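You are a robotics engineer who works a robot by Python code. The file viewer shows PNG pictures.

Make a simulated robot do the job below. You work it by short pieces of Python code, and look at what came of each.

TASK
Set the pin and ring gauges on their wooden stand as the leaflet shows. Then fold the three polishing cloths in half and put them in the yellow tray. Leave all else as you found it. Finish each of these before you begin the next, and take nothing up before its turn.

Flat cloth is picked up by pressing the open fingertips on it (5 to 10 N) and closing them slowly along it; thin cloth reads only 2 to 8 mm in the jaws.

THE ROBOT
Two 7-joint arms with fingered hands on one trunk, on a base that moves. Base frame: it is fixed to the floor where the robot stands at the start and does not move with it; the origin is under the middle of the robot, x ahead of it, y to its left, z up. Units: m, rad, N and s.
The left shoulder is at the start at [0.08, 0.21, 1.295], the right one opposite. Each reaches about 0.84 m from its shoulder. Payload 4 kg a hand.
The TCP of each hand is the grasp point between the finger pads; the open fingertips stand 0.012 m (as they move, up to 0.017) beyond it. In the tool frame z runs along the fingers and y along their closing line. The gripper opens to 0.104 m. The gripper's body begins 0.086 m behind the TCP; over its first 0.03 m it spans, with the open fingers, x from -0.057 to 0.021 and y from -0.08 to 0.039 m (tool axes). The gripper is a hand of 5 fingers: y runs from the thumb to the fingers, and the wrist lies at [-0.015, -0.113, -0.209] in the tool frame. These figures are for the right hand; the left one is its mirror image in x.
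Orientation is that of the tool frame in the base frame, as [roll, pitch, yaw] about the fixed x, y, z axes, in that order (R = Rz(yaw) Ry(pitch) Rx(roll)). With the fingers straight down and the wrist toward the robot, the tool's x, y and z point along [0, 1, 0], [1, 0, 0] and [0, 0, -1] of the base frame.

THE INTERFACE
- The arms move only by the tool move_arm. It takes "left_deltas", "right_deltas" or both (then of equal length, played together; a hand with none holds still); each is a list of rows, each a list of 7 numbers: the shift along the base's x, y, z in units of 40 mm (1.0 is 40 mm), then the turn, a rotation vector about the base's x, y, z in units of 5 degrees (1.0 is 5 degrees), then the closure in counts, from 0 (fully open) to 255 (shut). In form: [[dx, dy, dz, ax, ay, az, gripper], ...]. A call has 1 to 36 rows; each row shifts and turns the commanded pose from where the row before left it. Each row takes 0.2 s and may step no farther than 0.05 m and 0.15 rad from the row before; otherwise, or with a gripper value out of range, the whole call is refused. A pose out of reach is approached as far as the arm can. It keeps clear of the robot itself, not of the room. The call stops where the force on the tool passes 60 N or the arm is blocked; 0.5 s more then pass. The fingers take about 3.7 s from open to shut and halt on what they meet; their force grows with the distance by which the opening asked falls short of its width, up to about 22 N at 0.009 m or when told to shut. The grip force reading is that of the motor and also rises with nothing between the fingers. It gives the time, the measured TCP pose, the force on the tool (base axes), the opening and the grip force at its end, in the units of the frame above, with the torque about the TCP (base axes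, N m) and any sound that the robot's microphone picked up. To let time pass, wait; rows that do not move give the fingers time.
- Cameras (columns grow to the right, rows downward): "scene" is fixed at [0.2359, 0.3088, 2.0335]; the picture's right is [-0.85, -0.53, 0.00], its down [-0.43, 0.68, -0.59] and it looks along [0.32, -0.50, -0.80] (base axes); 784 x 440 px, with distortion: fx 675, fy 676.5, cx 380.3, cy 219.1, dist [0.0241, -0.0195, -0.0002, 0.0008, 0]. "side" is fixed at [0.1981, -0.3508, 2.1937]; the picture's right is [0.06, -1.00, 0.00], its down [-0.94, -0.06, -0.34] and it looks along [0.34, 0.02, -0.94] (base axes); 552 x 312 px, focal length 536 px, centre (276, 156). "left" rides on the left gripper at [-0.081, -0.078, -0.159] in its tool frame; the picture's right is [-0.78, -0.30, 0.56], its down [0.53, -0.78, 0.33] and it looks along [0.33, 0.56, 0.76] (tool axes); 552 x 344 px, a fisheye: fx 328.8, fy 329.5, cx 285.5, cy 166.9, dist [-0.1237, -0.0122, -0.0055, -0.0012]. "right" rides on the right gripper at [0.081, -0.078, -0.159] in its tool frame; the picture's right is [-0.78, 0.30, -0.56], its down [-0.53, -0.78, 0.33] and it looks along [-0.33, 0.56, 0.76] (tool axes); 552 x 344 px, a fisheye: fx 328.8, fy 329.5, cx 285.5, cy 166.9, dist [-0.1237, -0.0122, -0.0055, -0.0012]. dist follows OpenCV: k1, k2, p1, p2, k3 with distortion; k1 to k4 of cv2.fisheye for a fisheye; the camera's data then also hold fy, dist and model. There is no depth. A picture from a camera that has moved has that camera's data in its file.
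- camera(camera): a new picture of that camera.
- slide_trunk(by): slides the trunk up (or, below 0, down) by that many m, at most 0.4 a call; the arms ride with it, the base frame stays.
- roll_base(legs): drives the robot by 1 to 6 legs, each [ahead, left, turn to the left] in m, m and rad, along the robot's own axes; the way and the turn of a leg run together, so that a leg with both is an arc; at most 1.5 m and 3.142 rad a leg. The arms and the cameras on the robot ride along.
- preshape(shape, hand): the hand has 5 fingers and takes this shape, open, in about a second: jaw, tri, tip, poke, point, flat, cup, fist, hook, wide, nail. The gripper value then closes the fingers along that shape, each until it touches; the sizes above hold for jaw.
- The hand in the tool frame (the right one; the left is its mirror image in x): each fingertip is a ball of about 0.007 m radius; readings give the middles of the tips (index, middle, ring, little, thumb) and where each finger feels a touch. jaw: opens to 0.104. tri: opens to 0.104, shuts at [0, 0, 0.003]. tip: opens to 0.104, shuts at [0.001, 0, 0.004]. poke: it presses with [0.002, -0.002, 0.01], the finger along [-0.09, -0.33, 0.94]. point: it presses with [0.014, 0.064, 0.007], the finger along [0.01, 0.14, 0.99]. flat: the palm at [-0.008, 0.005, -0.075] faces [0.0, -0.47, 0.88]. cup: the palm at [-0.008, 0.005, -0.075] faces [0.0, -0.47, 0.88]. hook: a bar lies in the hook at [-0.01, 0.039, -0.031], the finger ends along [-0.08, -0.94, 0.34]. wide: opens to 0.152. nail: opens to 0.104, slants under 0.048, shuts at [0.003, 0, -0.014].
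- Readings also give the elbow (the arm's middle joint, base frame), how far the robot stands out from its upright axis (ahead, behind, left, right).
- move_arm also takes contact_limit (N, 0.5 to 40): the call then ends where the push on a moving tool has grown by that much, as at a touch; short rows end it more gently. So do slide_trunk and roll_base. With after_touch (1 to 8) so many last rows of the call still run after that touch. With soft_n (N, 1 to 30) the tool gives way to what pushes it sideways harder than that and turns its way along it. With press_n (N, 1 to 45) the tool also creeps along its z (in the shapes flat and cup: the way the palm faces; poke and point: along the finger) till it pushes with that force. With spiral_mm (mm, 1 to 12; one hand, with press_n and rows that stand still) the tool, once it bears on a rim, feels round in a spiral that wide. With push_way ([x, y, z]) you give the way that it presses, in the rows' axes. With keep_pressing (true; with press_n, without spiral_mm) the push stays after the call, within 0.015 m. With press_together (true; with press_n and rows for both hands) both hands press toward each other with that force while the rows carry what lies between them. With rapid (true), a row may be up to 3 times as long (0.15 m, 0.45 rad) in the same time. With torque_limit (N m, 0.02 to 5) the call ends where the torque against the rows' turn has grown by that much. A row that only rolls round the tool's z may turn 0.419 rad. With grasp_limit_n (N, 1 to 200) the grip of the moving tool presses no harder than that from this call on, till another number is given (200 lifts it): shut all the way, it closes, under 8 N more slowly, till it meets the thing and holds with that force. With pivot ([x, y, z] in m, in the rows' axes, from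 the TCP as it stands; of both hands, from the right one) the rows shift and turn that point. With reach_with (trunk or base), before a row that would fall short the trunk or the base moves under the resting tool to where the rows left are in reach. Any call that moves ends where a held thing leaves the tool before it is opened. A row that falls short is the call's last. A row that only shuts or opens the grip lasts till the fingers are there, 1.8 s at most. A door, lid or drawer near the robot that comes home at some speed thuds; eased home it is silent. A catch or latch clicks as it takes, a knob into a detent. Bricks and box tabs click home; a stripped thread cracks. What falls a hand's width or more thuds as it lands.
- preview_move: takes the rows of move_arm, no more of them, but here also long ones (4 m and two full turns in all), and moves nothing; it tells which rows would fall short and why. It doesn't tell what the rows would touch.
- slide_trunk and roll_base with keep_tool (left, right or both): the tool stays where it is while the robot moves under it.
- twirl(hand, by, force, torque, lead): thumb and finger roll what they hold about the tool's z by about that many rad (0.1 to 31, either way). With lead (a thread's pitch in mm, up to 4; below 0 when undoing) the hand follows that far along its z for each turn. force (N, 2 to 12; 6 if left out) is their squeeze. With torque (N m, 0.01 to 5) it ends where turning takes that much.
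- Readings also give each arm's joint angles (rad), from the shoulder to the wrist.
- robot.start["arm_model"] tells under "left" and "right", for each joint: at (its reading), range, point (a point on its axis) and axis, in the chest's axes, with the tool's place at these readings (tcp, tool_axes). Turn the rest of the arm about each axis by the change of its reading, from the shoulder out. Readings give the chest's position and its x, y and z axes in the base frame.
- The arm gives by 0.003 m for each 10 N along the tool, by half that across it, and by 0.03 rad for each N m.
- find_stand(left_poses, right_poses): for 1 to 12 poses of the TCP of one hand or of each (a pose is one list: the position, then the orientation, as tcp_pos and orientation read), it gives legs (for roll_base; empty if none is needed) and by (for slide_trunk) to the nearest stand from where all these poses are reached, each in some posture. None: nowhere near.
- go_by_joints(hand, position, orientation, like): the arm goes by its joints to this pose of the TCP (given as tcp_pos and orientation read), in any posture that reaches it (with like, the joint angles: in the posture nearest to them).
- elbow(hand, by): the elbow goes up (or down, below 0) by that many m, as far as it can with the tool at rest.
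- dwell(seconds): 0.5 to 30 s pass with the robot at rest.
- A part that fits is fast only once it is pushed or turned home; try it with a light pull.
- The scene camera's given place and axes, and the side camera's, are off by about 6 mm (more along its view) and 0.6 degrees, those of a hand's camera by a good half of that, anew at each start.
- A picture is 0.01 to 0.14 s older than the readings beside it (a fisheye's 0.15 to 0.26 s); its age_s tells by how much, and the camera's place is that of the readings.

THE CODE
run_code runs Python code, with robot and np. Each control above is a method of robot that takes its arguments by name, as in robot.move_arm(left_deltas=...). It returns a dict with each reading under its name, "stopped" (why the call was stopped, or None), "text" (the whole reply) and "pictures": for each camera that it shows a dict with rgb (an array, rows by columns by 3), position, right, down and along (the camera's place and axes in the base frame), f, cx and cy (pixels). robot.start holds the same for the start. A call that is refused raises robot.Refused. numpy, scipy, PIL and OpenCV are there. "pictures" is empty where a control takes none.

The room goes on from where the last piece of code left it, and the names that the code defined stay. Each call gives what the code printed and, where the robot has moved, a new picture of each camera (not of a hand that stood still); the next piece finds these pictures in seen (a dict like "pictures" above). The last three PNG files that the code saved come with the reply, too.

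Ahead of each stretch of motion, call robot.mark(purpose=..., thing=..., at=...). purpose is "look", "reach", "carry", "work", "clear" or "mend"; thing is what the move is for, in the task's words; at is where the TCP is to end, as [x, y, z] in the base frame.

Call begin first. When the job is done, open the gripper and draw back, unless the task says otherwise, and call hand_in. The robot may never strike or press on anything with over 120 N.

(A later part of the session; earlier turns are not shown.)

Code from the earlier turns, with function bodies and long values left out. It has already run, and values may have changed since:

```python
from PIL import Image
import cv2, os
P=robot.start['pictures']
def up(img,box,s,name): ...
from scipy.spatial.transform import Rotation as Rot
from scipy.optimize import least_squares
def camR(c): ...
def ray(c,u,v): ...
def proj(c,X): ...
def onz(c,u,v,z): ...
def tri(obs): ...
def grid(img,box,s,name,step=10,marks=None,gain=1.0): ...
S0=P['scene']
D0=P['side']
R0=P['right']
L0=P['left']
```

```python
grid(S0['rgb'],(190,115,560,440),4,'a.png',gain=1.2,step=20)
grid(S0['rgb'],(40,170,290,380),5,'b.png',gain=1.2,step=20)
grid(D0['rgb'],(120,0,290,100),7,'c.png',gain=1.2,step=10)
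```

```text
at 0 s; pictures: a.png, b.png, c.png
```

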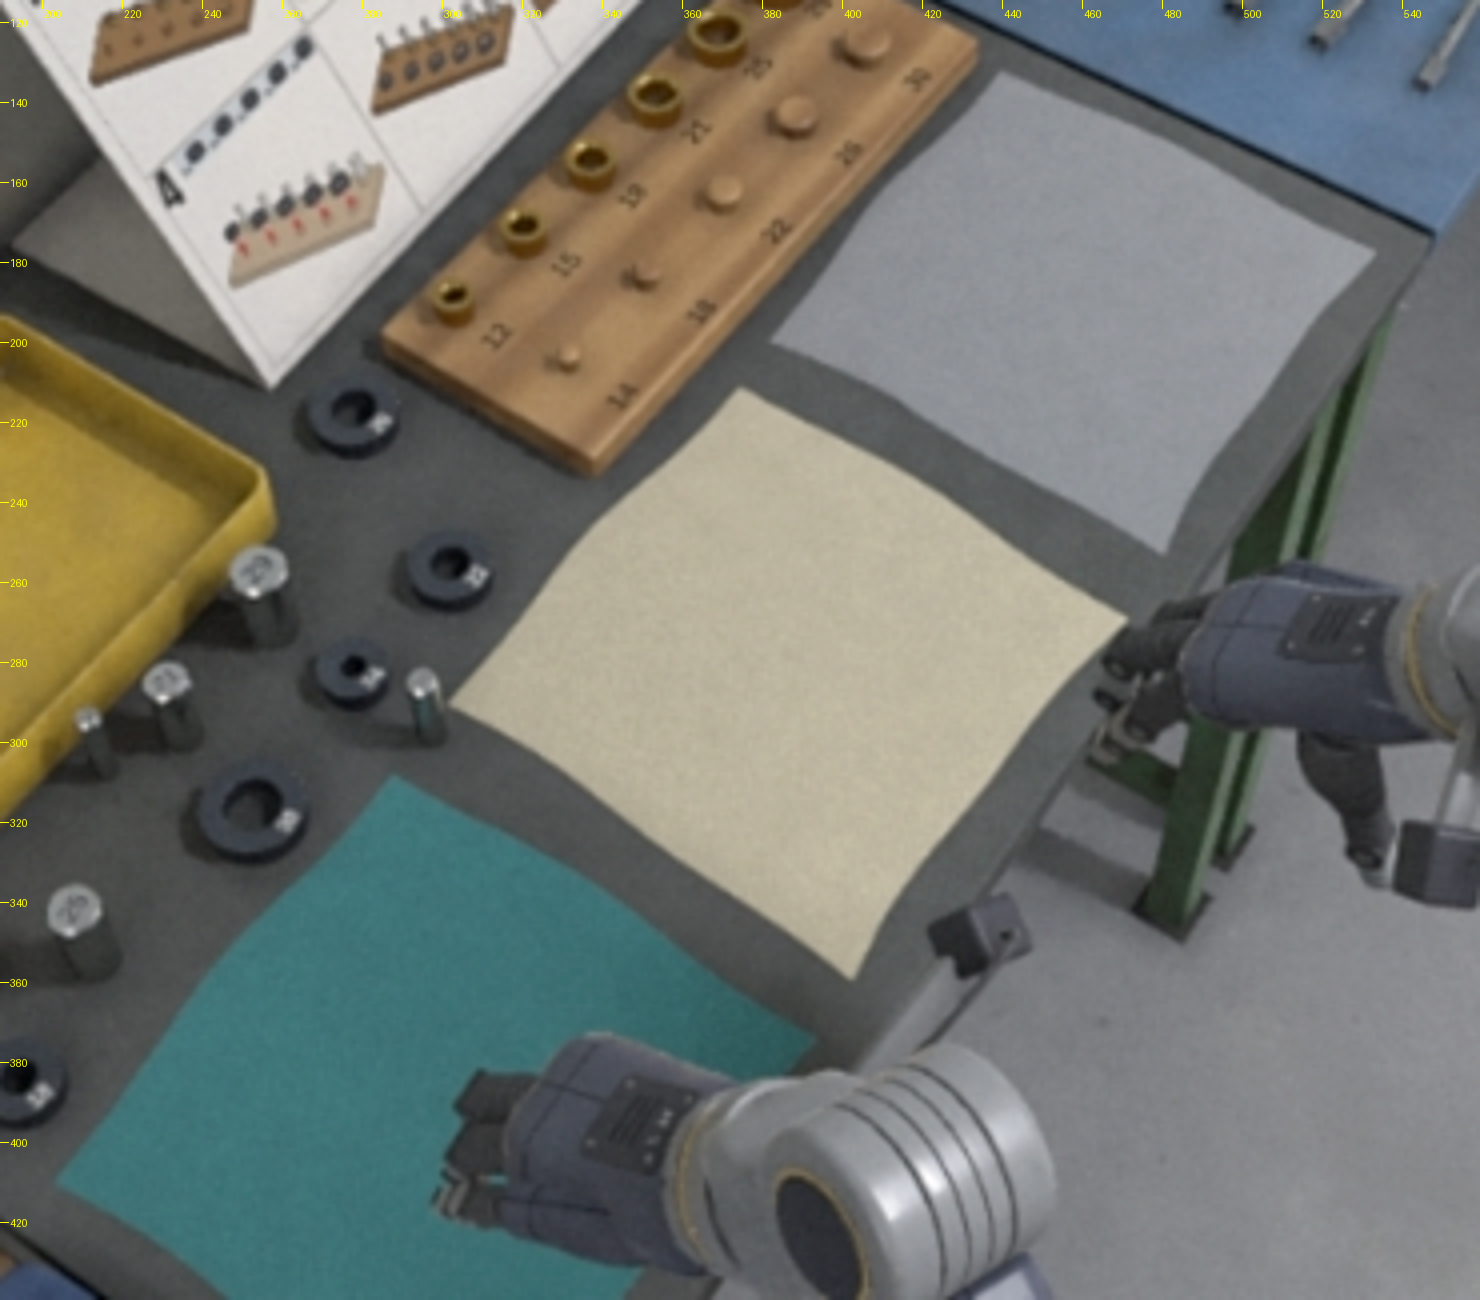

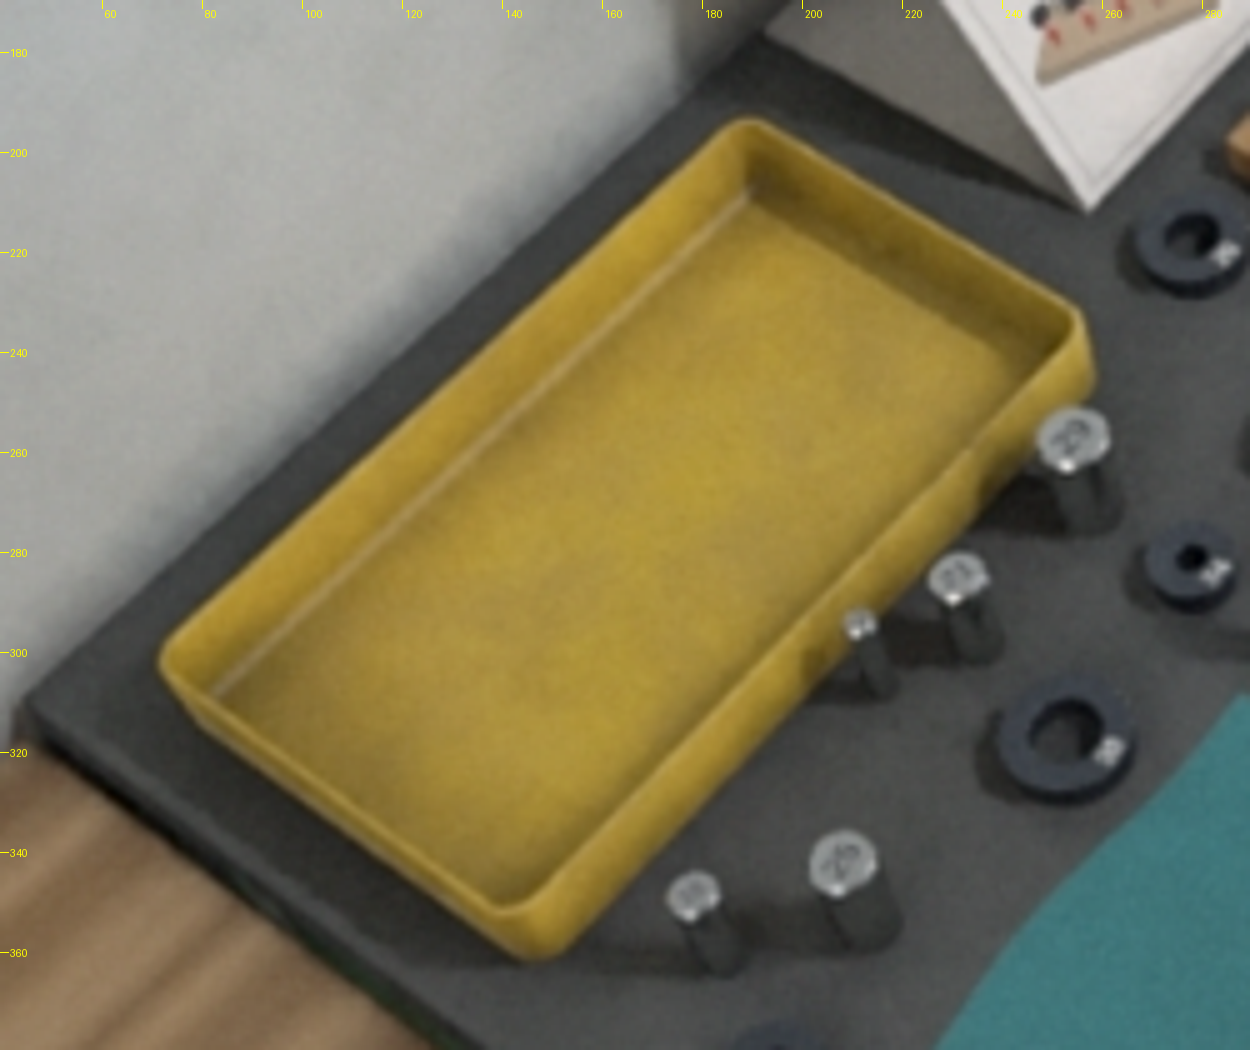

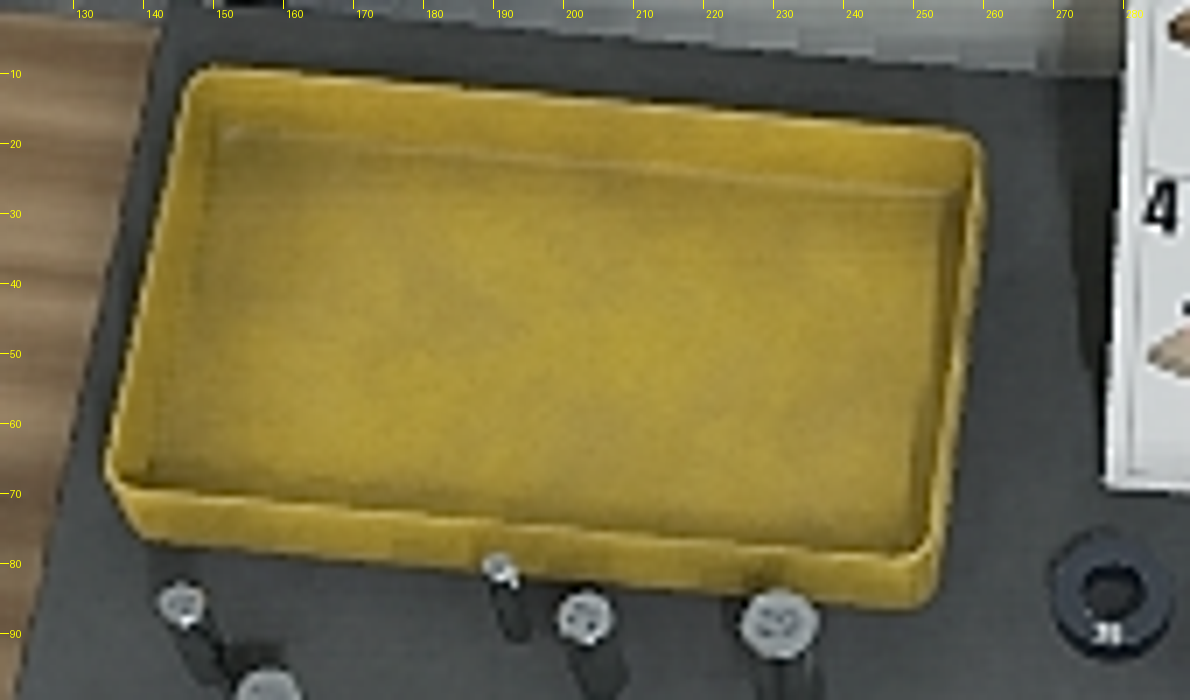

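```python
def px(box,s,d): return {k:(box[0]+v[0]/s-.5,box[1]+v[1]/s-.5) for k,v in d.items()}
OBS=[]  # (camname, camdict, pointname, u, v, sigma)
def add(cn,c,d,sig=0.4):
    for k,(u,v) in d.items(): OBS.append((cn,c,k,u,v,sig))
add('scene',S0,px((160,200),6,dict(p29=(568,346),p21=(430,513),p12=(312,568),p15=(814,512),p25=(291,854),p18=(113,895),r26=(711,103),r22=(855,335),r14=(710,490),r30=(560,697),r18=(208,1106))))
add('scene',S0,px((275,90),8,dict(b12=(227,787),b15=(366,649),b18=(501,517),b21=(630,388),b25=(755,263),b29=(877,143),g14=(458,907),g18=(613,745),g22=(769,581),g26=(914,427),g30=(1056,279))))
add('side',D0,px((120,65),8,dict(p18=(208,168),p25=(307,277),p12=(570,129),p21=(669,184),p29=(890,192),p15=(833,483),r18=(129,355),r30=(612,392),r14=(874,391),r22=(1096,416),r26=(1273,155))))
add('side',D0,px((280,65),8,dict(b12=(222,170),b15=(401,190),b18=(580,211),b21=(762,232),b25=(945,252),b29=(1128,272),g14=(219,378),g18=(431,400),g22=(646,423),g26=(860,447),g30=(1075,471))))
add('scene',S0,px((190,115),4,dict(tFR=(393,773),tFL=(55,1183),tNR=(817,1041),cFL=(447,706),cFR=(740,386),cNR=(1129,620),cNL=(853,980),yFL=(770,342),yFR=(1001,71),yNR=(1376,253),yNL=(1165,555))),0.5)
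add('side',D0,px((90,100),4,dict(tFL=(143,99),tFR=(503,125),tNR=(453,487),cFL=(572,128),cFR=(936,176),cNR=(891,542),cNL=(507,489),yFL=(991,176),yFR=(1359,209),yNR=(1355,580),yNL=(962,541))),0.5)
add('left',L0,px((210,0),4,dict(tFL=(207,458),tFR=(716,101),tNR=(1123,624),tNL=(412,1060),cFL=(802,46),cNL=(1198,558),p18=(176,182),p25=(273,166),r18=(209,336),r30=(541,99))),0.6)
add('right',R0,px((20,0),4,dict(tNL=(143,180),tFR=(891,144),tNR=(582,524),cFL=(972,199),cNL=(662,578))),0.6)
add('right',R0,px((200,0),6,dict(p15=(417,166),p29=(545,45),r22=(597,320),r26=(782,272))),0.7)
CN=['scene','side','left','right']
CAL={k:np.zeros(6) for k in CN}
def corr(c,cn,x=None):
    x=CAL[cn] if x is None else x
    R=camR(c); c2=dict(c)
    c2['position']=np.array(c['position'])+R@x[:3]
    R2=R@Rot.from_rotvec(x[3:]).as_matrix()
    c2['right'],c2['down'],c2['along']=R2.T
    return c2
def zgroup(n):
    if n[0] in 'tcy' and len(n)==3: return 'table'
    if n[0] in 'pbg' and n[1:].isdigit(): return n[0]
    return None
KNOWN={}
def bundle(verbose=True):
    names=sorted({o[2] for o in OBS})
    X0={}
    for n in names:
        ob=[(corr(o[1],o[0]),o[3],o[4]) for o in OBS if o[2]==n]
        X0[n]=tri(ob)[0] if len(ob)>1 else onz(*ob[0],0.8)
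    groups=sorted({zgroup(n) for n in names}-{None})
    x0=np.concatenate([CAL[k] for k in CN]+[X0[n] for n in names]+[[np.mean([X0[n][2] for n in names if zgroup(n)==g]) for g in groups]])
    views={}
    for o in OBS: views.setdefault(id(o[1]),[]).append(o)
    def f(x):
        r=[];X={n:x[24+3*i:27+3*i] for i,n in enumerate(names)}; Z=dict(zip(groups,x[24+3*len(names):]))
        for vs in views.values():
            cn=vs[0][0];i=CN.index(cn);c=corr(vs[0][1],cn,x[6*i:6*i+6])
            pr=proj(c,[X[o[2]] for o in vs]); r.append(((pr-[[o[3],o[4]] for o in vs])/np.array([[o[5]] for o in vs])).ravel())
        for i,k in enumerate(CN):
            sp,sr=(np.array([.004,.004,.008]),np.radians(.4)) if i<2 else (np.array([.0022,.0022,.004]),np.radians(.25))
            r.append(x[6*i:6*i+3]/sp); r.append(x[6*i+3:6*i+6]/sr)
        r.append([(X[n][2]-Z[zgroup(n)])/.0005 for n in names if zgroup(n)])
        for n,(val,sg) in KNOWN.items():
            if n in X: r.append((X[n]-val)/sg)
            elif n in Z: r.append([(Z[n]-val)/sg])
        return np.concatenate(r)
    s=least_squares(f,x0,loss='soft_l1',f_scale=2,x_scale=0.001)
    for i,k in enumerate(CN): CAL[k]=s.x[6*i:6*i+6]
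    X={n:s.x[24+3*i:27+3*i] for i,n in enumerate(names)}
    sd=np.sqrt(np.diag(np.linalg.inv(s.jac.T@s.jac)))
    if verbose:
        for k in CN: print(k,np.round(CAL[k][:3]*1000,1),np.round(np.degrees(CAL[k][3:]),2))
        for i,n in enumerate(names):
            e=[round(float(np.linalg.norm(proj(corr(o[1],o[0]),X[n])[0]-o[3:5])),1) for o in OBS if o[2]==n]
            print(n,np.round(X[n],4),np.round(sd[24+3*i:27+3*i]*1000,1),e)
    return X
np.set_printoptions(suppress=True,precision=4,linewidth=160)
X=bundle()
```

```text
scene [-0.3 -2.5  2.5] [0.08 0.03 0.1 ]
side [-0.5  0.8 -3.8] [-0.18  0.16 -0.19]
left [2.  3.2 2.5] [-0.42  0.15  0.22]
right [ 1.7 -2.7 -1.4] [0.36 0.26 0.1 ]
b12 [ 0.8796 -0.3981  0.8816] [5.1 3.4 4.9] [0.2, 0.2]
b15 [ 0.8759 -0.4593  0.8815] [5.1 3.7 4.9] [0.1, 0.1]
b18 [ 0.8717 -0.5204  0.8815] [5.2 4.  4.9] [0.1, 0.1]
b21 [ 0.868  -0.5822  0.8815] [5.2 4.3 4.9] [0.1, 0.1]
b25 [ 0.8645 -0.6442  0.8815] [5.3 4.7 4.9] [0.1, 0.2]
b29 [ 0.8606 -0.7062  0.8815] [5.3 5.1 4.9] [0.2, 0.2]
cFL [ 0.7455 -0.2015  0.8451] [4.3 2.7 4.8] [0.4, 0.0, 0.2, 0.3]
cFR [ 0.7271 -0.4509  0.8451] [4.4 3.6 4.8] [0.2, 0.2]
cNL [ 0.4931 -0.1816  0.845 ] [2.9 2.3 4.8] [0.2, 0.4, 0.2, 0.4]
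cNR [ 0.4751 -0.43    0.8451] [3.2 3.3 4.8] [0.1, 0.1]
g14 [ 0.8042 -0.4004  0.877 ] [4.6 3.4 4.9] [0.3, 0.3]
g18 [ 0.8003 -0.4711  0.8769] [4.7 3.7 4.9] [0.3, 0.3]
g22 [ 0.7961 -0.5442  0.877 ] [4.7 4.  4.9] [0.0, 0.0]
g26 [ 0.7921 -0.6162  0.877 ] [4.8 4.4 4.9] [0.0, 0.0]
g30 [ 0.7876 -0.6886  0.877 ] [4.9 4.9 4.9] [0.2, 0.2]
p12 [ 0.8651 -0.0808  0.8983] [4.8 2.7 4.5] [0.0, 0.1]
p15 [ 0.7407 -0.1829  0.8984] [4.  2.6 4.4] [0.2, 0.3, 0.2]
p18 [0.8415 0.0393 0.8982] [4.6 2.8 4.4] [0.1, 0.4, 0.6]
p21 [ 0.8463 -0.1167  0.8983] [4.7 2.7 4.5] [0.1, 0.2]
p25 [0.8043 0.0003 0.8983] [4.4 2.7 4.4] [0.1, 0.1, 0.2]
p29 [ 0.8485 -0.1915  0.8983] [4.7 2.8 4.4] [0.0, 0.1, 0.3]
r14 [ 0.7923 -0.188   0.8598] [4.5 2.8 5.3] [0.0, 0.0]
r18 [0.7891 0.0674 0.8609] [4.5 2.9 4.9] [0.1, 0.2, 0.3]
r22 [ 0.7875 -0.2641  0.8604] [4.5 2.9 5. ] [0.1, 0.1, 0.5]
r26 [ 0.8909 -0.3183  0.8597] [5.2 3.2 5.2] [0.1, 0.1, 0.3]
r30 [ 0.7857 -0.0993  0.8609] [4.5 2.6 4.9] [0.1, 0.1, 0.3]
tFL [0.7489 0.0939 0.8451] [4.3 2.9 4.8] [0.0, 0.4, 0.3]
tFR [ 0.7451 -0.1551  0.8451] [4.2 2.6 4.8] [0.1, 0.3, 0.4, 0.4]
tNL [0.497  0.101  0.8451] [3.  3.1 4.8] [0.1, 0.2]
tNR [ 0.4923 -0.1474  0.845 ] [2.9 2.3 4.8] [0.5, 0.2, 0.0, 0.3]
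yFL [ 0.7295 -0.487   0.845 ] [4.4 3.8 4.8] [0.2, 0.3]
yFR [ 0.7212 -0.736   0.8451] [4.7 5.2 4.8] [0.2, 0.2]
yNL [ 0.478  -0.4756  0.8451] [3.3 3.5 4.8] [0.2, 0.2]
yNR [ 0.4696 -0.7247  0.8451] [3.6 4.9 4.8] [0.0, 0.0]
at 0 s; pictures: none, as the robot has not moved
```

```python
Sc=corr(S0,'scene');Dc=corr(D0,'side');Lc=corr(L0,'left');Rc=corr(R0,'right')
a=px((40,170),5,dict(FR=(750,120),NR=(1078,318),NL=(503,910),FL=(162,660)))
b=px((120,0),7,dict(FR=(977,140),NR=(930,548),NL=(112,480),FL=(197,72)))
for k in a: print('tray rim',k,tri([(Sc,*a[k]),(Dc,*b[k])]))
a=px((40,170),5,dict(FR=(752,190),FL=(215,697)))
b=px((120,0),7,dict(FR=(950,195),FL=(225,130)))
for k in a: print('tray floor',k,tri([(Sc,*a[k]),(Dc,*b[k])]))
print('leaflet BL',tri([(Sc,257.3,211.8),(Dc,277.2,69.2),(Rc,328.3,35.5)]))
print('leaflet BR',tri([(Sc,364,98.8),(Dc,425.6,80)]))
BL=tri([(Sc,257.3,211.8),(Dc,277.2,69.2)])[0]
for z in (1.0,1.05,1.1,1.15): print(z,onz(Sc,178,98.5,z),onz(Sc,311,-1,z))
print('stand',tri([(Sc,337.9,228.9),(Dc,289.8,126.5)]),tri([(Sc,433.5,124.5),(Dc,430,143.5)]),tri([(Sc,285,197),(Dc,295,78.3)]))
print('table corner NR',onz(Sc,548,173,.845),onz(Dc,439,252,.845),'NL',onz(Lc,302,282,.845), 'FL',onz(Sc,44,309,.845))
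print('feet',onz(Sc,483,343,0),onz(Dc,170,259,0),onz(Lc,424,268,0),onz(Rc,71,190,0),onz(Rc,49,195,0),onz(Dc,372,281,0),onz(Dc,147,275,0))
for z in (0.1,0.2,0.3): print('base',z,onz(Rc,34,240,z),onz(Rc,100,322,z),onz(Rc,3,245,z),onz(Lc,490,303,z),onz(Lc,535,305,z),onz(Lc,445,335,z))
grid(S0['rgb'],(440,150,784,440),4,'a.png',gain=1.3,step=20)
grid(D0['rgb'],(0,160,552,312),2,'b.png',gain=1.5,step=20)
grid(R0['rgb'],(0,150,450,344),3,'c.png',gain=1.5,step=20)
```

```text
tray rim FR (array([ 1.0753, -0.2509,  0.8901]), array([0.51, 0.41]))
tray rim NR (array([ 0.8919, -0.2458,  0.8843]), array([0.14, 0.12]))
tray rim NL (array([0.9008, 0.0781, 0.8882]), array([0.83, 0.55]))
tray rim FL (array([1.0872, 0.0709, 0.8905]), array([0.26, 0.2 ]))
tray floor FR (array([ 1.0732, -0.2388,  0.8543]), array([0.04, 0.05]))
tray floor FL (array([1.0806, 0.0651, 0.8592]), array([0.42, 0.31]))
leaflet BL (array([ 0.9444, -0.3113,  0.8465]), array([0.24, 0.07, 0.17]))
leaflet BR (array([ 0.9348, -0.7306,  0.8519]), array([0.1 , 0.08]))
1.0 [ 1.1932 -0.3854  1.    ] [ 1.153  -0.8296  1.    ]
1.05 [ 1.1469 -0.352   1.05  ] [ 1.1088 -0.7747  1.05  ]
1.1 [ 1.1007 -0.3185  1.1   ] [ 1.0645 -0.7197  1.1   ]
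1.15 [ 1.0545 -0.285   1.15  ] [ 1.0202 -0.6647  1.15  ]
stand (array([ 0.7605, -0.3566,  0.8661]), array([0.51, 0.4 ])) (array([ 0.7374, -0.7325,  0.866 ]), array([0.11, 0.11])) (array([ 0.9043, -0.3631,  0.8719]), array([0.32, 0.26]))
table corner NR [ 0.4474 -0.7554  0.845 ] [ 0.4524 -0.7513  0.845 ] NL [0.4827 0.1225 0.845 ] FL [1.1542 0.1027 0.845 ]
feet [ 0.4812 -0.719   0.    ] [0.5134 0.0944 0.    ] [0.5226 0.0921 0.    ] [0.5158 0.0972 0.    ] [0.435  0.1774 0.    ] [ 0.4782 -0.7278  0.    ] [0.4437 0.1785 0.    ]
base 0.1 [0.2345 0.1324 0.1   ] [ 0.1303 -0.221   0.1   ] [0.0803 0.2907 0.1   ] [ 0.2539 -0.0913  0.1   ] [ 0.0962 -0.2693  0.1   ] [0.2393 0.0959 0.1   ]
base 0.2 [0.2381 0.1062 0.2   ] [ 0.1432 -0.2157  0.2   ] [0.0976 0.2504 0.2   ] [ 0.2665 -0.0888  0.2   ] [ 0.1233 -0.2504  0.2   ] [0.2532 0.0812 0.2   ]
base 0.3 [0.2418 0.08   0.3   ] [ 0.1561 -0.2103  0.3   ] [0.115  0.2101 0.3   ] [ 0.279  -0.0863  0.3   ] [ 0.1503 -0.2315  0.3   ] [0.267  0.0666 0.3   ]
at 0 s; pictures: a.png, b.png, c.png
```

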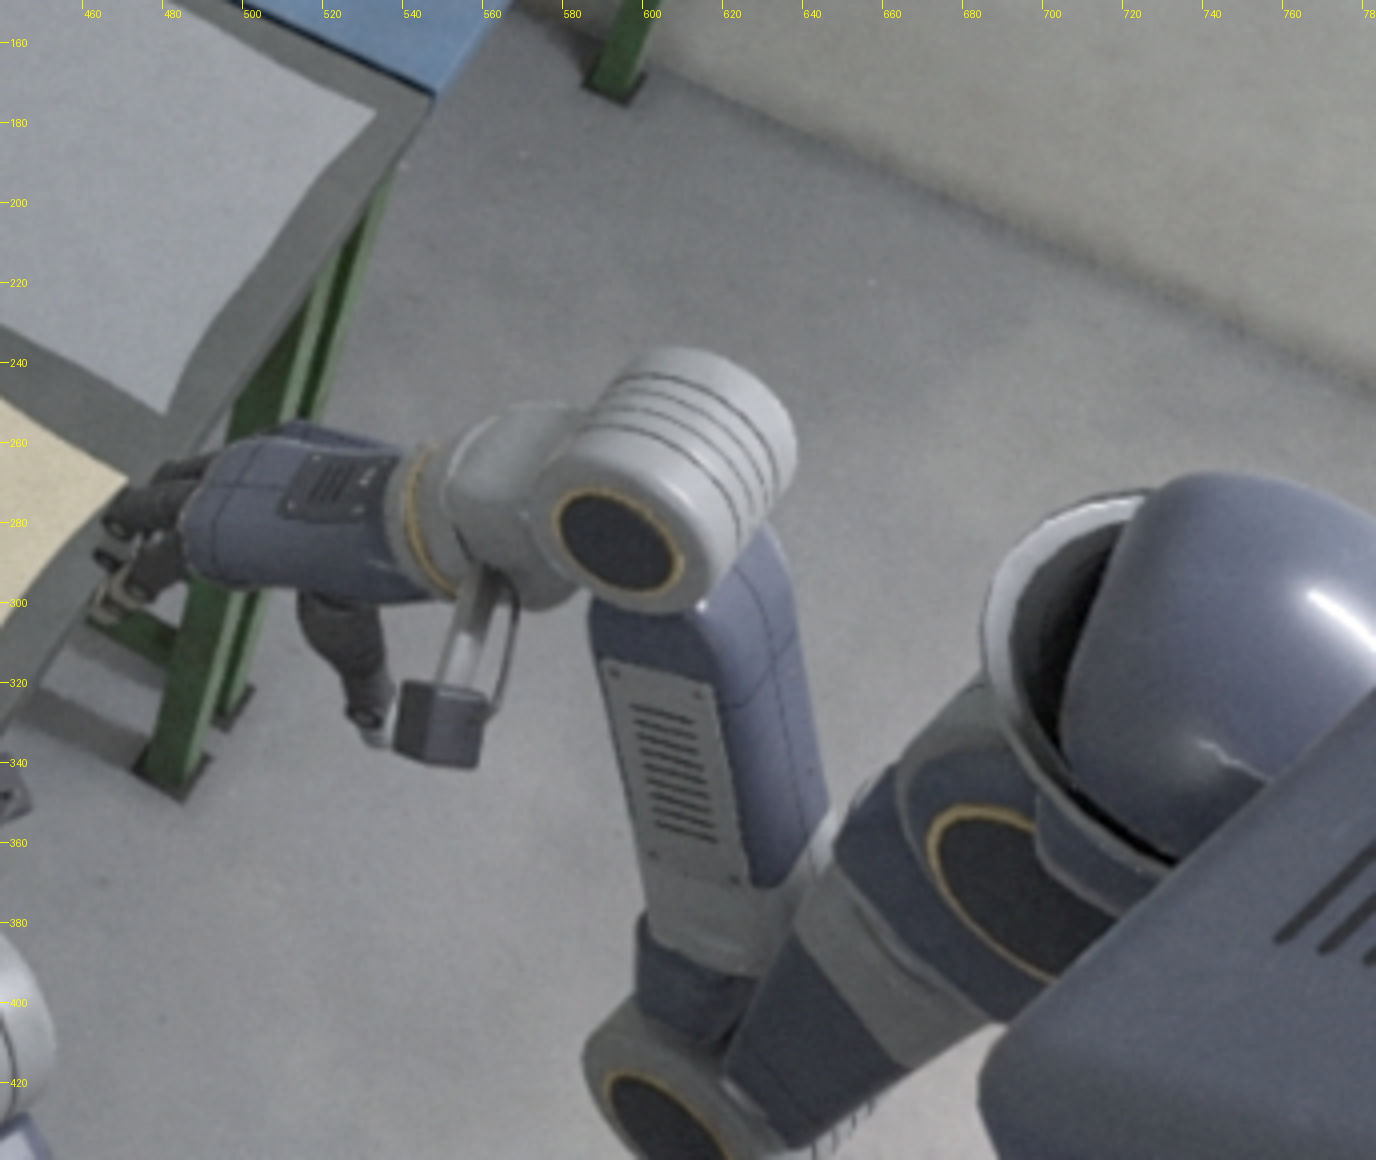

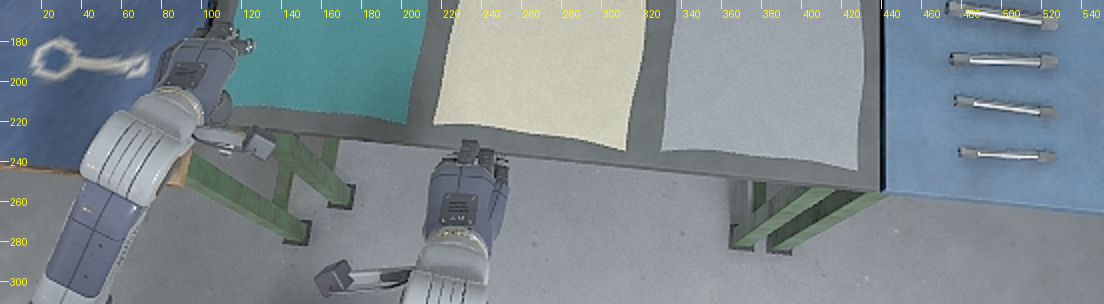

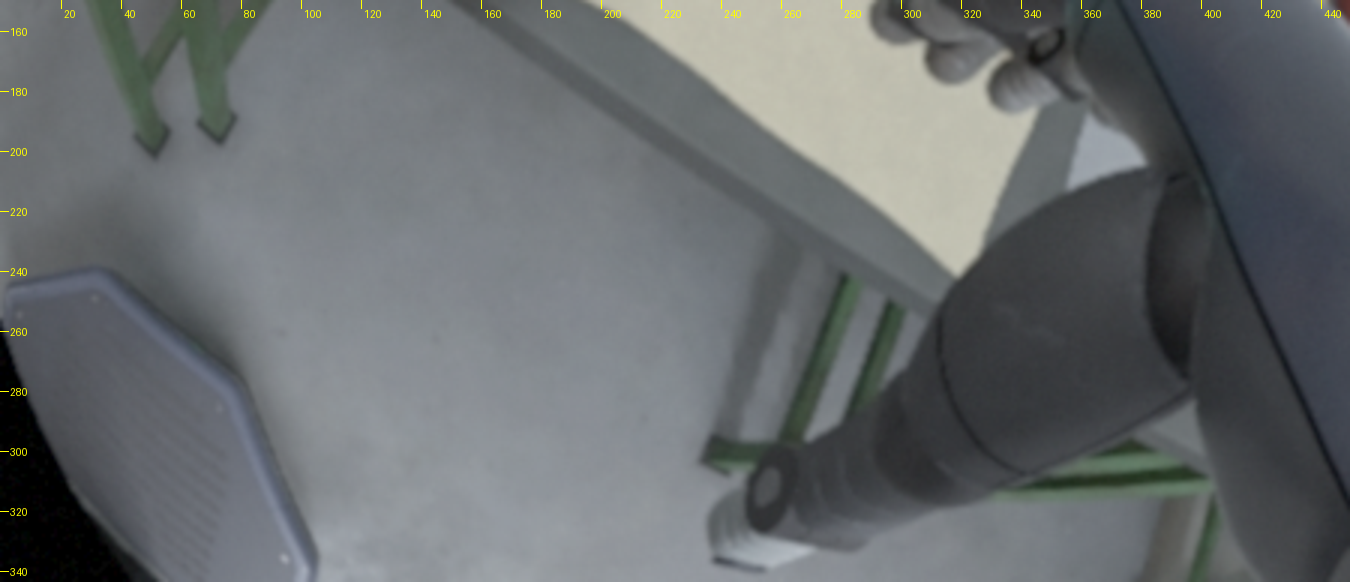

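```python
AM=robot.start['arm_model']
def fk(hand,q,full=False):
    m=AM[hand]; R=np.eye(3); t=np.zeros(3); pts=[];axs=[]
    for i in range(7):
        p=np.array(m['point'][i]);a=np.array(m['axis'][i]);a=a/np.linalg.norm(a)
        pts.append(R@p+t);axs.append(R@a)
        Ri=Rot.from_rotvec(a*(q[i]-m['at'][i])).as_matrix()
        t=t+R@(p-Ri@p); R=R@Ri
    T=R@np.array(m['tcp'])+t; A=R@np.array(m['tool_axes']).T
    return (T,A,np.array(pts),np.array(axs)) if full else (T,A)
def ik(hand,p,Rm,base,q0=None):
    # base=(x,y,heading,chest z)
    Rb=Rot.from_euler('z',base[2]).as_matrix()
    pc=Rb.T@(np.array(p)-[base[0],base[1],base[3]]); Rc_=Rb.T@Rm
    m=AM[hand]; lo,hi=np.array(m['range']).T
    qn=np.array([0,0.9,0,1.2,0,-1.2,0]) if q0 is None else np.array(q0)
    def f(q):
        T,A=fk(hand,q)
        return np.r_[(T-pc)*100,Rot.from_matrix(A@Rc_.T).as_rotvec()*20,(q-qn)*0.02]
    s=least_squares(f,np.clip(qn,lo+.01,hi-.01),bounds=(lo,hi))
    T,A,pts,_=fk(hand,s.x,True)
    return s.x,np.linalg.norm(T-pc),Rb@pts[3]+[base[0],base[1],base[3]]
RD=np.array([[0,1,0],[1,0,0],[0,0,-1.]]).T
def Rt(yaw=0,lean=0,side=0):
    # yaw deg about z; lean deg: fingers tip forward
    return Rot.from_euler('z',yaw,degrees=True).as_matrix()@Rot.from_euler('y',-lean,degrees=True).as_matrix()@Rot.from_euler('x',side,degrees=True).as_matrix()@RD
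def eul(R): return list(Rot.from_matrix(R).as_euler('xyz'))
for yaws in ([0,0,0,0],[30,30,-25,0]):
    poses=[list(X[n]+[0,0,dz])+eul(Rt(y)) for n,dz,y in zip(['p18','r18','b29','p12'],[0,0,0.06,0],yaws)]
    r=robot.find_stand(right_poses=poses); print(r['text'] if isinstance(r,dict) else r)
for base in [(0.2,-0.12,0,1.295),(0.2,-0.12,0,1.2),(0.25,-0.2,0,1.25),(0.3,-0.22,0,1.25),(0.25,-0.25,0.3,1.25)]:
    print(base)
    for n,y in [('p18',30),('r18',30),('p12',20),('b12',0),('b29',-20)]:
        q,e,el=ik('right',X[n]+[0,0,0.04*(n[0]=='b')],Rt(y),base); print('  ',n,np.round(q,2),round(e,4),el)
```

```text
legs: [[0.3, -0.225, 0.0], [0.0, 0.0, 0.524]]
by: -0.2
legs: [[0.3, -0.15, 0.0], [0.0, 0.0, 0.524]]
by: -0.1
(0.2, -0.12, 0, 1.295)
   p18 [-0.56  1.12 -0.05  0.25  0.01 -0.73  0.07] 0.0 [ 0.5003 -0.1921  1.1472]
   r18 [-0.64  0.96 -0.11  0.42 -0.05 -0.75  0.23] 0.0 [ 0.468  -0.1919  1.1076]
   p12 [-0.36  0.9  -0.08  0.64  0.02 -0.9   0.07] 0.0 [ 0.488  -0.253   1.0946]
   b12 [ 0.15  0.8   0.04  0.9   0.09 -1.07 -0.21] 0.0 [ 0.4764 -0.3585  1.0717]
   b29 [ 0.64  1.27  0.1   0.03  0.17 -0.67 -0.45] 0.0067 [ 0.5044 -0.495   1.1884]
(0.2, -0.12, 0, 1.2)
   p18 [-0.54  1.13 -0.09  0.54  0.04 -1.03  0.07] 0.0 [ 0.5048 -0.1956  1.0559]
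   r18 [-0.61  0.98 -0.14  0.71 -0.   -1.05  0.21] 0.0 [ 0.4744 -0.1957  1.0165]
   p12 [-0.35  0.98 -0.09  0.84  0.04 -1.17  0.07] 0.0 [ 0.502  -0.2507  1.0164]
   b12 [ 0.15  0.91  0.04  1.04  0.08 -1.32 -0.18] 0.0 [ 0.5    -0.3616  1.0007]
   b29 [ 0.63  1.35  0.12  0.21  0.11 -0.95 -0.38] 0.0 [ 0.5119 -0.4971  1.1148]
(0.25, -0.2, 0, 1.25)
   p18 [-0.71  1.16 -0.11  0.32 -0.07 -0.86  0.3 ] 0.0 [ 0.5318 -0.2364  1.1132]
   r18 [-0.8   1.05 -0.16  0.41 -0.13 -0.86  0.45] 0.0 [ 0.5049 -0.232   1.0844]
   p12 [-0.51  0.9  -0.14  0.81 -0.06 -1.08  0.29] 0.0 [ 0.5233 -0.3041  1.0478]
   b12 [ 0.01  0.66  0.    1.29  0.   -1.31 -0.01] 0.0 [ 0.495  -0.4105  1.0007]
   b29 [ 0.5   0.87  0.15  0.95  0.06 -1.19 -0.3 ] 0.0 [ 0.5184 -0.5103  1.0412]
(0.3, -0.22, 0, 1.25)
   p18 [-0.77  1.03 -0.17  0.57 -0.1  -0.99  0.41] 0.0 [ 0.5577 -0.2593  1.0799]
   r18 [-0.87  0.96 -0.2   0.58 -0.16 -0.96  0.56] 0.0 [ 0.5328 -0.2532  1.0625]
   p12 [-0.56  0.79 -0.19  1.   -0.1  -1.18  0.4 ] 0.0 [ 0.5483 -0.3267  1.0252]
   b12 [-0.03  0.51 -0.01  1.52 -0.02 -1.39  0.04] 0.0 [ 0.5069 -0.4256  0.979 ]
   b29 [ 0.48  0.69  0.2   1.24  0.07 -1.31 -0.32] 0.0 [ 0.5369 -0.5073  1.0076]
(0.25, -0.25, 0.3, 1.25)
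   p18 [-0.49  0.99 -0.12  0.64 -0.13 -1.02  0.4 ] 0.0 [ 0.5577 -0.258   1.0706]
   r18 [-0.59  0.92 -0.15  0.64 -0.2  -0.99  0.55] 0.0 [ 0.5326 -0.2527  1.0542]
   p12 [-0.31  0.76 -0.1   1.05 -0.15 -1.2   0.37] 0.0 [ 0.5444 -0.3193  1.0187]
   b12 [ 0.17  0.49  0.13  1.56 -0.06 -1.4  -0.01] 0.0 [ 0.5082 -0.4086  0.9763]
   b29 [ 0.72  0.69  0.31  1.27  0.03 -1.33 -0.38] 0.0 [ 0.5495 -0.4935  1.007 ]
at 0 s; pictures: scene, side
```

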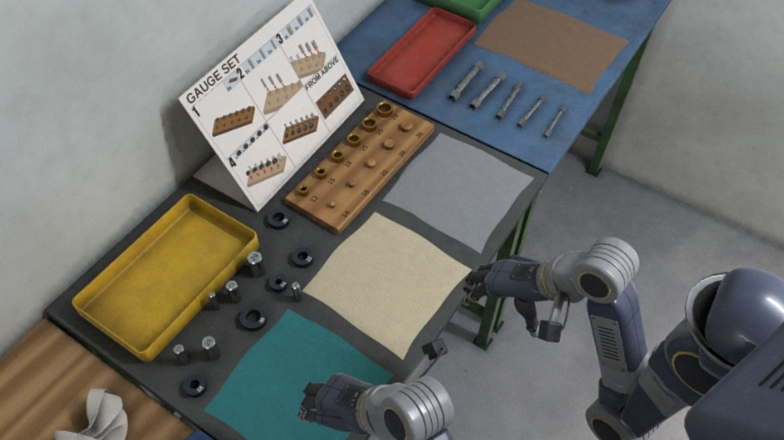

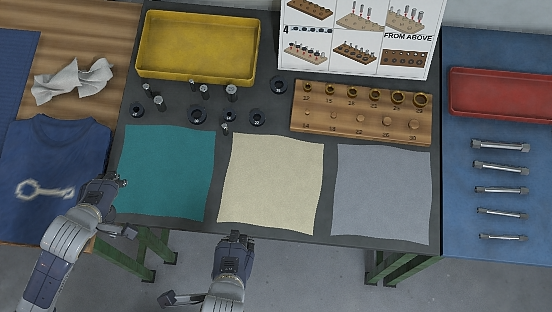

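```python
for base in [(0.28,-0.18,0,1.295),(0.28,-0.18,0,1.26),(0.28,-0.15,0,1.295),(0.28,-0.18,0.15,1.295)]:
    print(base)
    for n,y in [('p18',25),('p18',0),('r18',25),('p12',0),('p12',15),('p25',20),('b12',0),('b29',0),('b29',-20),('g30',-20)]:
        q,e,el=ik('right',X[n]+[0,0,0.03*(n[0]=='b')-0.01],Rt(y),base); print('  ',n,y,np.round(q,2),round(e,4),el)
```

```text
(0.28, -0.18, 0, 1.295)
   p18 25 [-0.71  0.96 -0.16  0.52 -0.14 -0.88  0.47] 0.0 [ 0.5365 -0.2387  1.1064]
   p18 0 [-0.81  1.1  -0.26  0.26 -0.35 -0.99  1.11] 0.0 [ 0.5406 -0.2065  1.1421]
   r18 25 [-0.81  0.88 -0.2   0.53 -0.22 -0.85  0.65] 0.0 [ 0.512  -0.2326  1.0904]
   p12 0 [-0.56  0.77 -0.18  0.85 -0.32 -1.13  0.79] 0.0 [ 0.5237 -0.2892  1.0656]
   p12 15 [-0.5   0.72 -0.16  0.92 -0.15 -1.04  0.44] 0.0 [ 0.5208 -0.3032  1.058 ]
   p25 20 [-0.67  0.73 -0.22  0.91 -0.18 -1.07  0.57] 0.0 [ 0.5064 -0.2771  1.0594]
   b12 0 [ 0.05  0.48  0.02  1.32  0.03 -1.16 -0.07] 0.0 [ 0.4798 -0.3946  1.0207]
   b29 0 [ 0.63  0.85  0.19  0.75  0.33 -1.14 -0.86] 0.0 [ 0.5324 -0.5125  1.0841]
   b29 -20 [ 0.56  0.76  0.18  0.9   0.12 -1.05 -0.4 ] 0.0 [ 0.523  -0.4884  1.0647]
   g30 -20 [ 0.55  0.5   0.26  1.19  0.17 -1.1  -0.5 ] 0.0 [ 0.4694 -0.4517  1.0234]
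(0.28, -0.18, 0, 1.26)
   p18 25 [-0.7   0.96 -0.17  0.63 -0.12 -0.99  0.44] 0.0 [ 0.539  -0.2398  1.0728]
   p18 0 [-0.79  1.08 -0.23  0.42 -0.34 -1.11  1.04] 0.0 [ 0.5408 -0.2108  1.1022]
   r18 25 [-0.8   0.88 -0.21  0.65 -0.19 -0.97  0.6 ] 0.0 [ 0.5136 -0.2356  1.0543]
   p12 0 [-0.56  0.79 -0.18  0.93 -0.3  -1.22  0.75] 0.0 [ 0.5284 -0.2872  1.035 ]
   p12 15 [-0.5   0.75 -0.17  1.   -0.13 -1.14  0.41] 0.0 [ 0.5265 -0.3014  1.0277]
   p25 20 [-0.66  0.76 -0.22  0.99 -0.17 -1.17  0.54] 0.0 [ 0.5119 -0.2746  1.0292]
   b12 0 [ 0.05  0.52  0.02  1.39  0.03 -1.27 -0.06] 0.0 [ 0.4909 -0.395   0.991 ]
   b29 0 [ 0.63  0.88  0.19  0.83  0.31 -1.23 -0.82] 0.0 [ 0.5365 -0.5144  1.0537]
   b29 -20 [ 0.55  0.79  0.18  0.98  0.1  -1.15 -0.38] 0.0 [ 0.529  -0.4907  1.0352]
   g30 -20 [ 0.54  0.53  0.26  1.27  0.15 -1.21 -0.47] 0.0 [ 0.4764 -0.4551  0.9922]
(0.28, -0.15, 0, 1.295)
   p18 25 [-0.65  0.86 -0.17  0.7  -0.11 -0.94  0.41] 0.0 [ 0.5298 -0.2318  1.0844]
   p18 0 [-0.74  0.96 -0.22  0.53 -0.36 -1.08  1.02] 0.0 [ 0.5333 -0.2045  1.1067]
   r18 25 [-0.75  0.78 -0.21  0.71 -0.19 -0.91  0.58] 0.0 [ 0.5046 -0.2287  1.068 ]
   p12 0 [-0.51  0.7  -0.17  0.96 -0.3  -1.14  0.72] 0.0 [ 0.5151 -0.276   1.0532]
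   p12 15 [-0.44  0.67 -0.16  1.01 -0.12 -1.06  0.37] 0.0 [ 0.5128 -0.2892  1.0476]
   p25 20 [-0.61  0.66 -0.22  1.03 -0.16 -1.1   0.51] 0.0 [ 0.4985 -0.2672  1.0462]
   b12 0 [ 0.1   0.49  0.04  1.31  0.07 -1.17 -0.15] 0.0 [ 0.4819 -0.3713  1.0219]
   b29 0 [ 0.69  0.95  0.2   0.59  0.34 -1.1  -0.94] 0.0 [ 0.5399 -0.5034  1.1047]
   b29 -20 [ 0.62  0.83  0.17  0.78  0.14 -1.02 -0.47] 0.0 [ 0.53   -0.4777  1.0794]
   g30 -20 [ 0.62  0.57  0.25  1.09  0.19 -1.09 -0.56] 0.0 [ 0.4799 -0.4399  1.0328]
(0.28, -0.18, 0.15, 1.295)
   p18 25 [-0.56  0.81 -0.16  0.78 -0.16 -0.99  0.47] 0.0 [ 0.544  -0.2446  1.0741]
   p18 0 [-0.65  0.91 -0.21  0.6  -0.39 -1.14  1.06] 0.0 [ 0.5481 -0.2166  1.0965]
   r18 25 [-0.67  0.74 -0.2   0.77 -0.24 -0.95  0.65] 0.0 [ 0.5206 -0.2407  1.0615]
   p12 0 [-0.43  0.64 -0.14  1.05 -0.34 -1.2   0.76] 0.0 [ 0.5272 -0.2884  1.0435]
   p12 15 [-0.37  0.6  -0.14  1.1  -0.17 -1.11  0.42] 0.0 [ 0.524  -0.3018  1.0375]
   p25 20 [-0.53  0.62 -0.2   1.09 -0.21 -1.14  0.57] 0.0 [ 0.5133 -0.2788  1.0397]
   b12 0 [ 0.17  0.39  0.11  1.45  0.04 -1.2  -0.14] 0.0 [ 0.4851 -0.3752  1.0108]
   b29 0 [ 0.81  0.8   0.25  0.84  0.32 -1.21 -0.92] 0.0 [ 0.5514 -0.496   1.0737]
   b29 -20 [ 0.72  0.71  0.25  1.    0.12 -1.11 -0.49] 0.0 [ 0.5429 -0.4694  1.0555]
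   g30 -20 [ 0.7   0.47  0.36  1.25  0.19 -1.15 -0.6 ] 0.0 [ 0.4932 -0.4319  1.0194]
at 0 s; pictures: none, as the robot has not moved
```

```python
ST=dict(robot.start)
def upd(r,show=True):
    global ST
    ST.update({k:v for k,v in r.items() if k!='pictures'})
    if show: 
        print('stopped:',r.get('stopped'),'| t',r.get('clock'))
        for h in ('left','right'):
            if h+'_tcp_pos' in r and (show is True or show==h):
                print(h,np.array(r[h+'_tcp_pos']),np.round(r[h+'_orientation'],3),'F',r[h+'_wrist_force'],'T',r[h+'_wrist_torque'],'w',r[h+'_gripper_width'],'gf',r[h+'_grasp_force'])
        for k in r:
            if k not in robot.start and k not in ('pictures',): print('  ',k,':',r[k])
    return r
robot.mark(purpose='reach',thing='pin gauge 12',at=[0.63,-0.424,1.06])
r=upd(robot.roll_base(legs=[[0.28,-0.18,0.0]]))
r=upd(robot.preshape(shape='tri',hand='right'))
print(r['text'])
```

```text
stopped: None | t 2.8
left [ 0.7523 -0.1688  1.0348] [-3.14  -0.002  1.565] F [0.3, -1.2, -0.2] T [0.15, 0.06, -0.01] w 0.1037 gf 0.1
right [ 0.6317 -0.4283  1.0601] [3.142 0.002 1.567] F [-0.7, -0.6, 1.2] T [0.24, -0.05, 0.07] w 0.1037 gf 0.1
stopped: None | t 3.7
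left [ 0.7521 -0.1687  1.0347] [-3.14  -0.002  1.565] F [0.5, -1.4, 0.0] T [0.31, 0.11, 0.02] w 0.1037 gf 0.0
right [ 0.6315 -0.4282  1.0601] [3.142 0.002 1.567] F [-0.7, -0.2, 1.1] T [0.04, -0.02, -0.05] w 0.1022 gf 0.0
clock: 3.7
left_tcp_pos: [0.7521, -0.1687, 1.0347]
left_orientation: [-3.14, -0.002, 1.565]
left_wrist_force: [0.5, -1.4, 0.0]
left_wrist_torque: [0.31, 0.11, 0.02]
left_gripper_width: 0.1037
left_grasp_force: 0.0
left_shape: jaw
left_fingertips: [[-0.0064, 0.0578, 0.0028], [0.0102, 0.059, 0.004], [0.0277, 0.0597, -0.0008], [0.043, 0.0566, -0.0184], [-0.0005, -0.0595, 0.0016]]
left_joint angles: [-0.422, 0.506, -0.188, 1.84, -0.269, -1.785, 0.478]
left_elbow: [0.481, -0.023, 1.023]
right_tcp_pos: [0.6315, -0.4282, 1.0601]
right_orientation: [3.142, 0.002, 1.567]
right_wrist_force: [-0.7, -0.2, 1.1]
right_wrist_torque: [0.04, -0.02, -0.05]
right_gripper_width: 0.1022
right_grasp_force: 0.0
right_shape: tri
right_fingertips: [[0.0084, 0.0582, 0.0024], [-0.0094, 0.0588, 0.004], [-0.0254, -0.0078, -0.0504], [-0.0359, -0.0088, -0.0551], [0.0, -0.059, 0.0017]]
right_joint angles: [0.291, 0.194, 0.005, 2.454, 0.194, -2.014, -0.159]
right_elbow: [0.397, -0.404, 0.997]
trunk travel left (down, up): [-0.67, 0.17]
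robot x, y, heading: [0.2791, -0.1823, -0.01]
stands out: [0.55, 0.27, 0.3, 0.31]
chest position: [0.2835, -0.1837, 1.2947]
chest axes: [[1.0, -0.0045, -0.0018], [0.0045, 1.0, 0.0006], [0.0018, -0.0006, 1.0]]
at 4 s; pictures: scene, right, left, side
```

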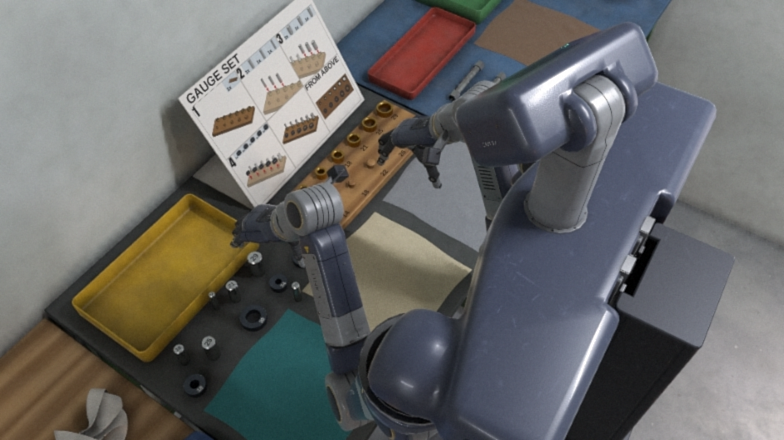

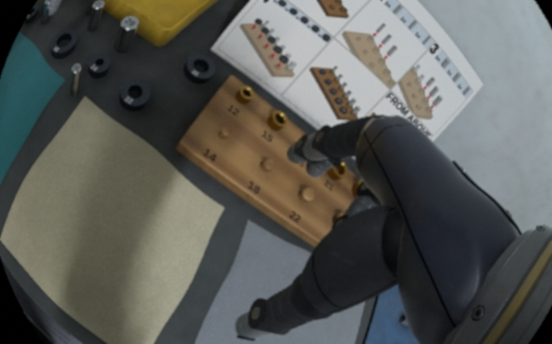

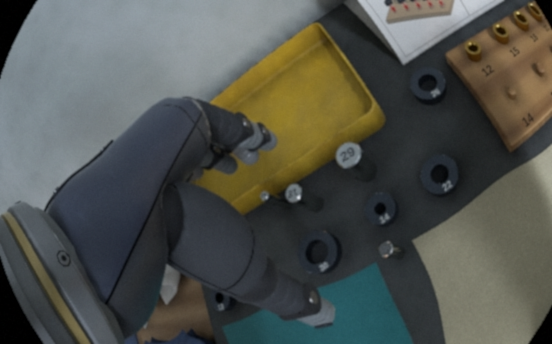

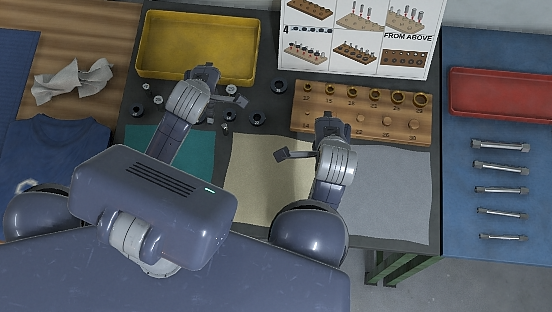

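```python
L1=seen['left'];R1=seen['right']
def marks(c,cn,names=None): 
    return [proj(corr(c,cn),X[n]) for n in (names or X)]
grid(L1['rgb'],(245,130,470,285),6,'a.png',gain=1.4,marks=marks(L1,'left'))
grid(L1['rgb'],(390,0,552,160),7,'b.png',gain=1.3,marks=marks(L1,'left'))
grid(R1['rgb'],(40,0,350,225),5,'c.png',gain=1.4,marks=marks(R1,'right'))
```

```text
at 4 s; pictures: a.png, b.png, c.png
```

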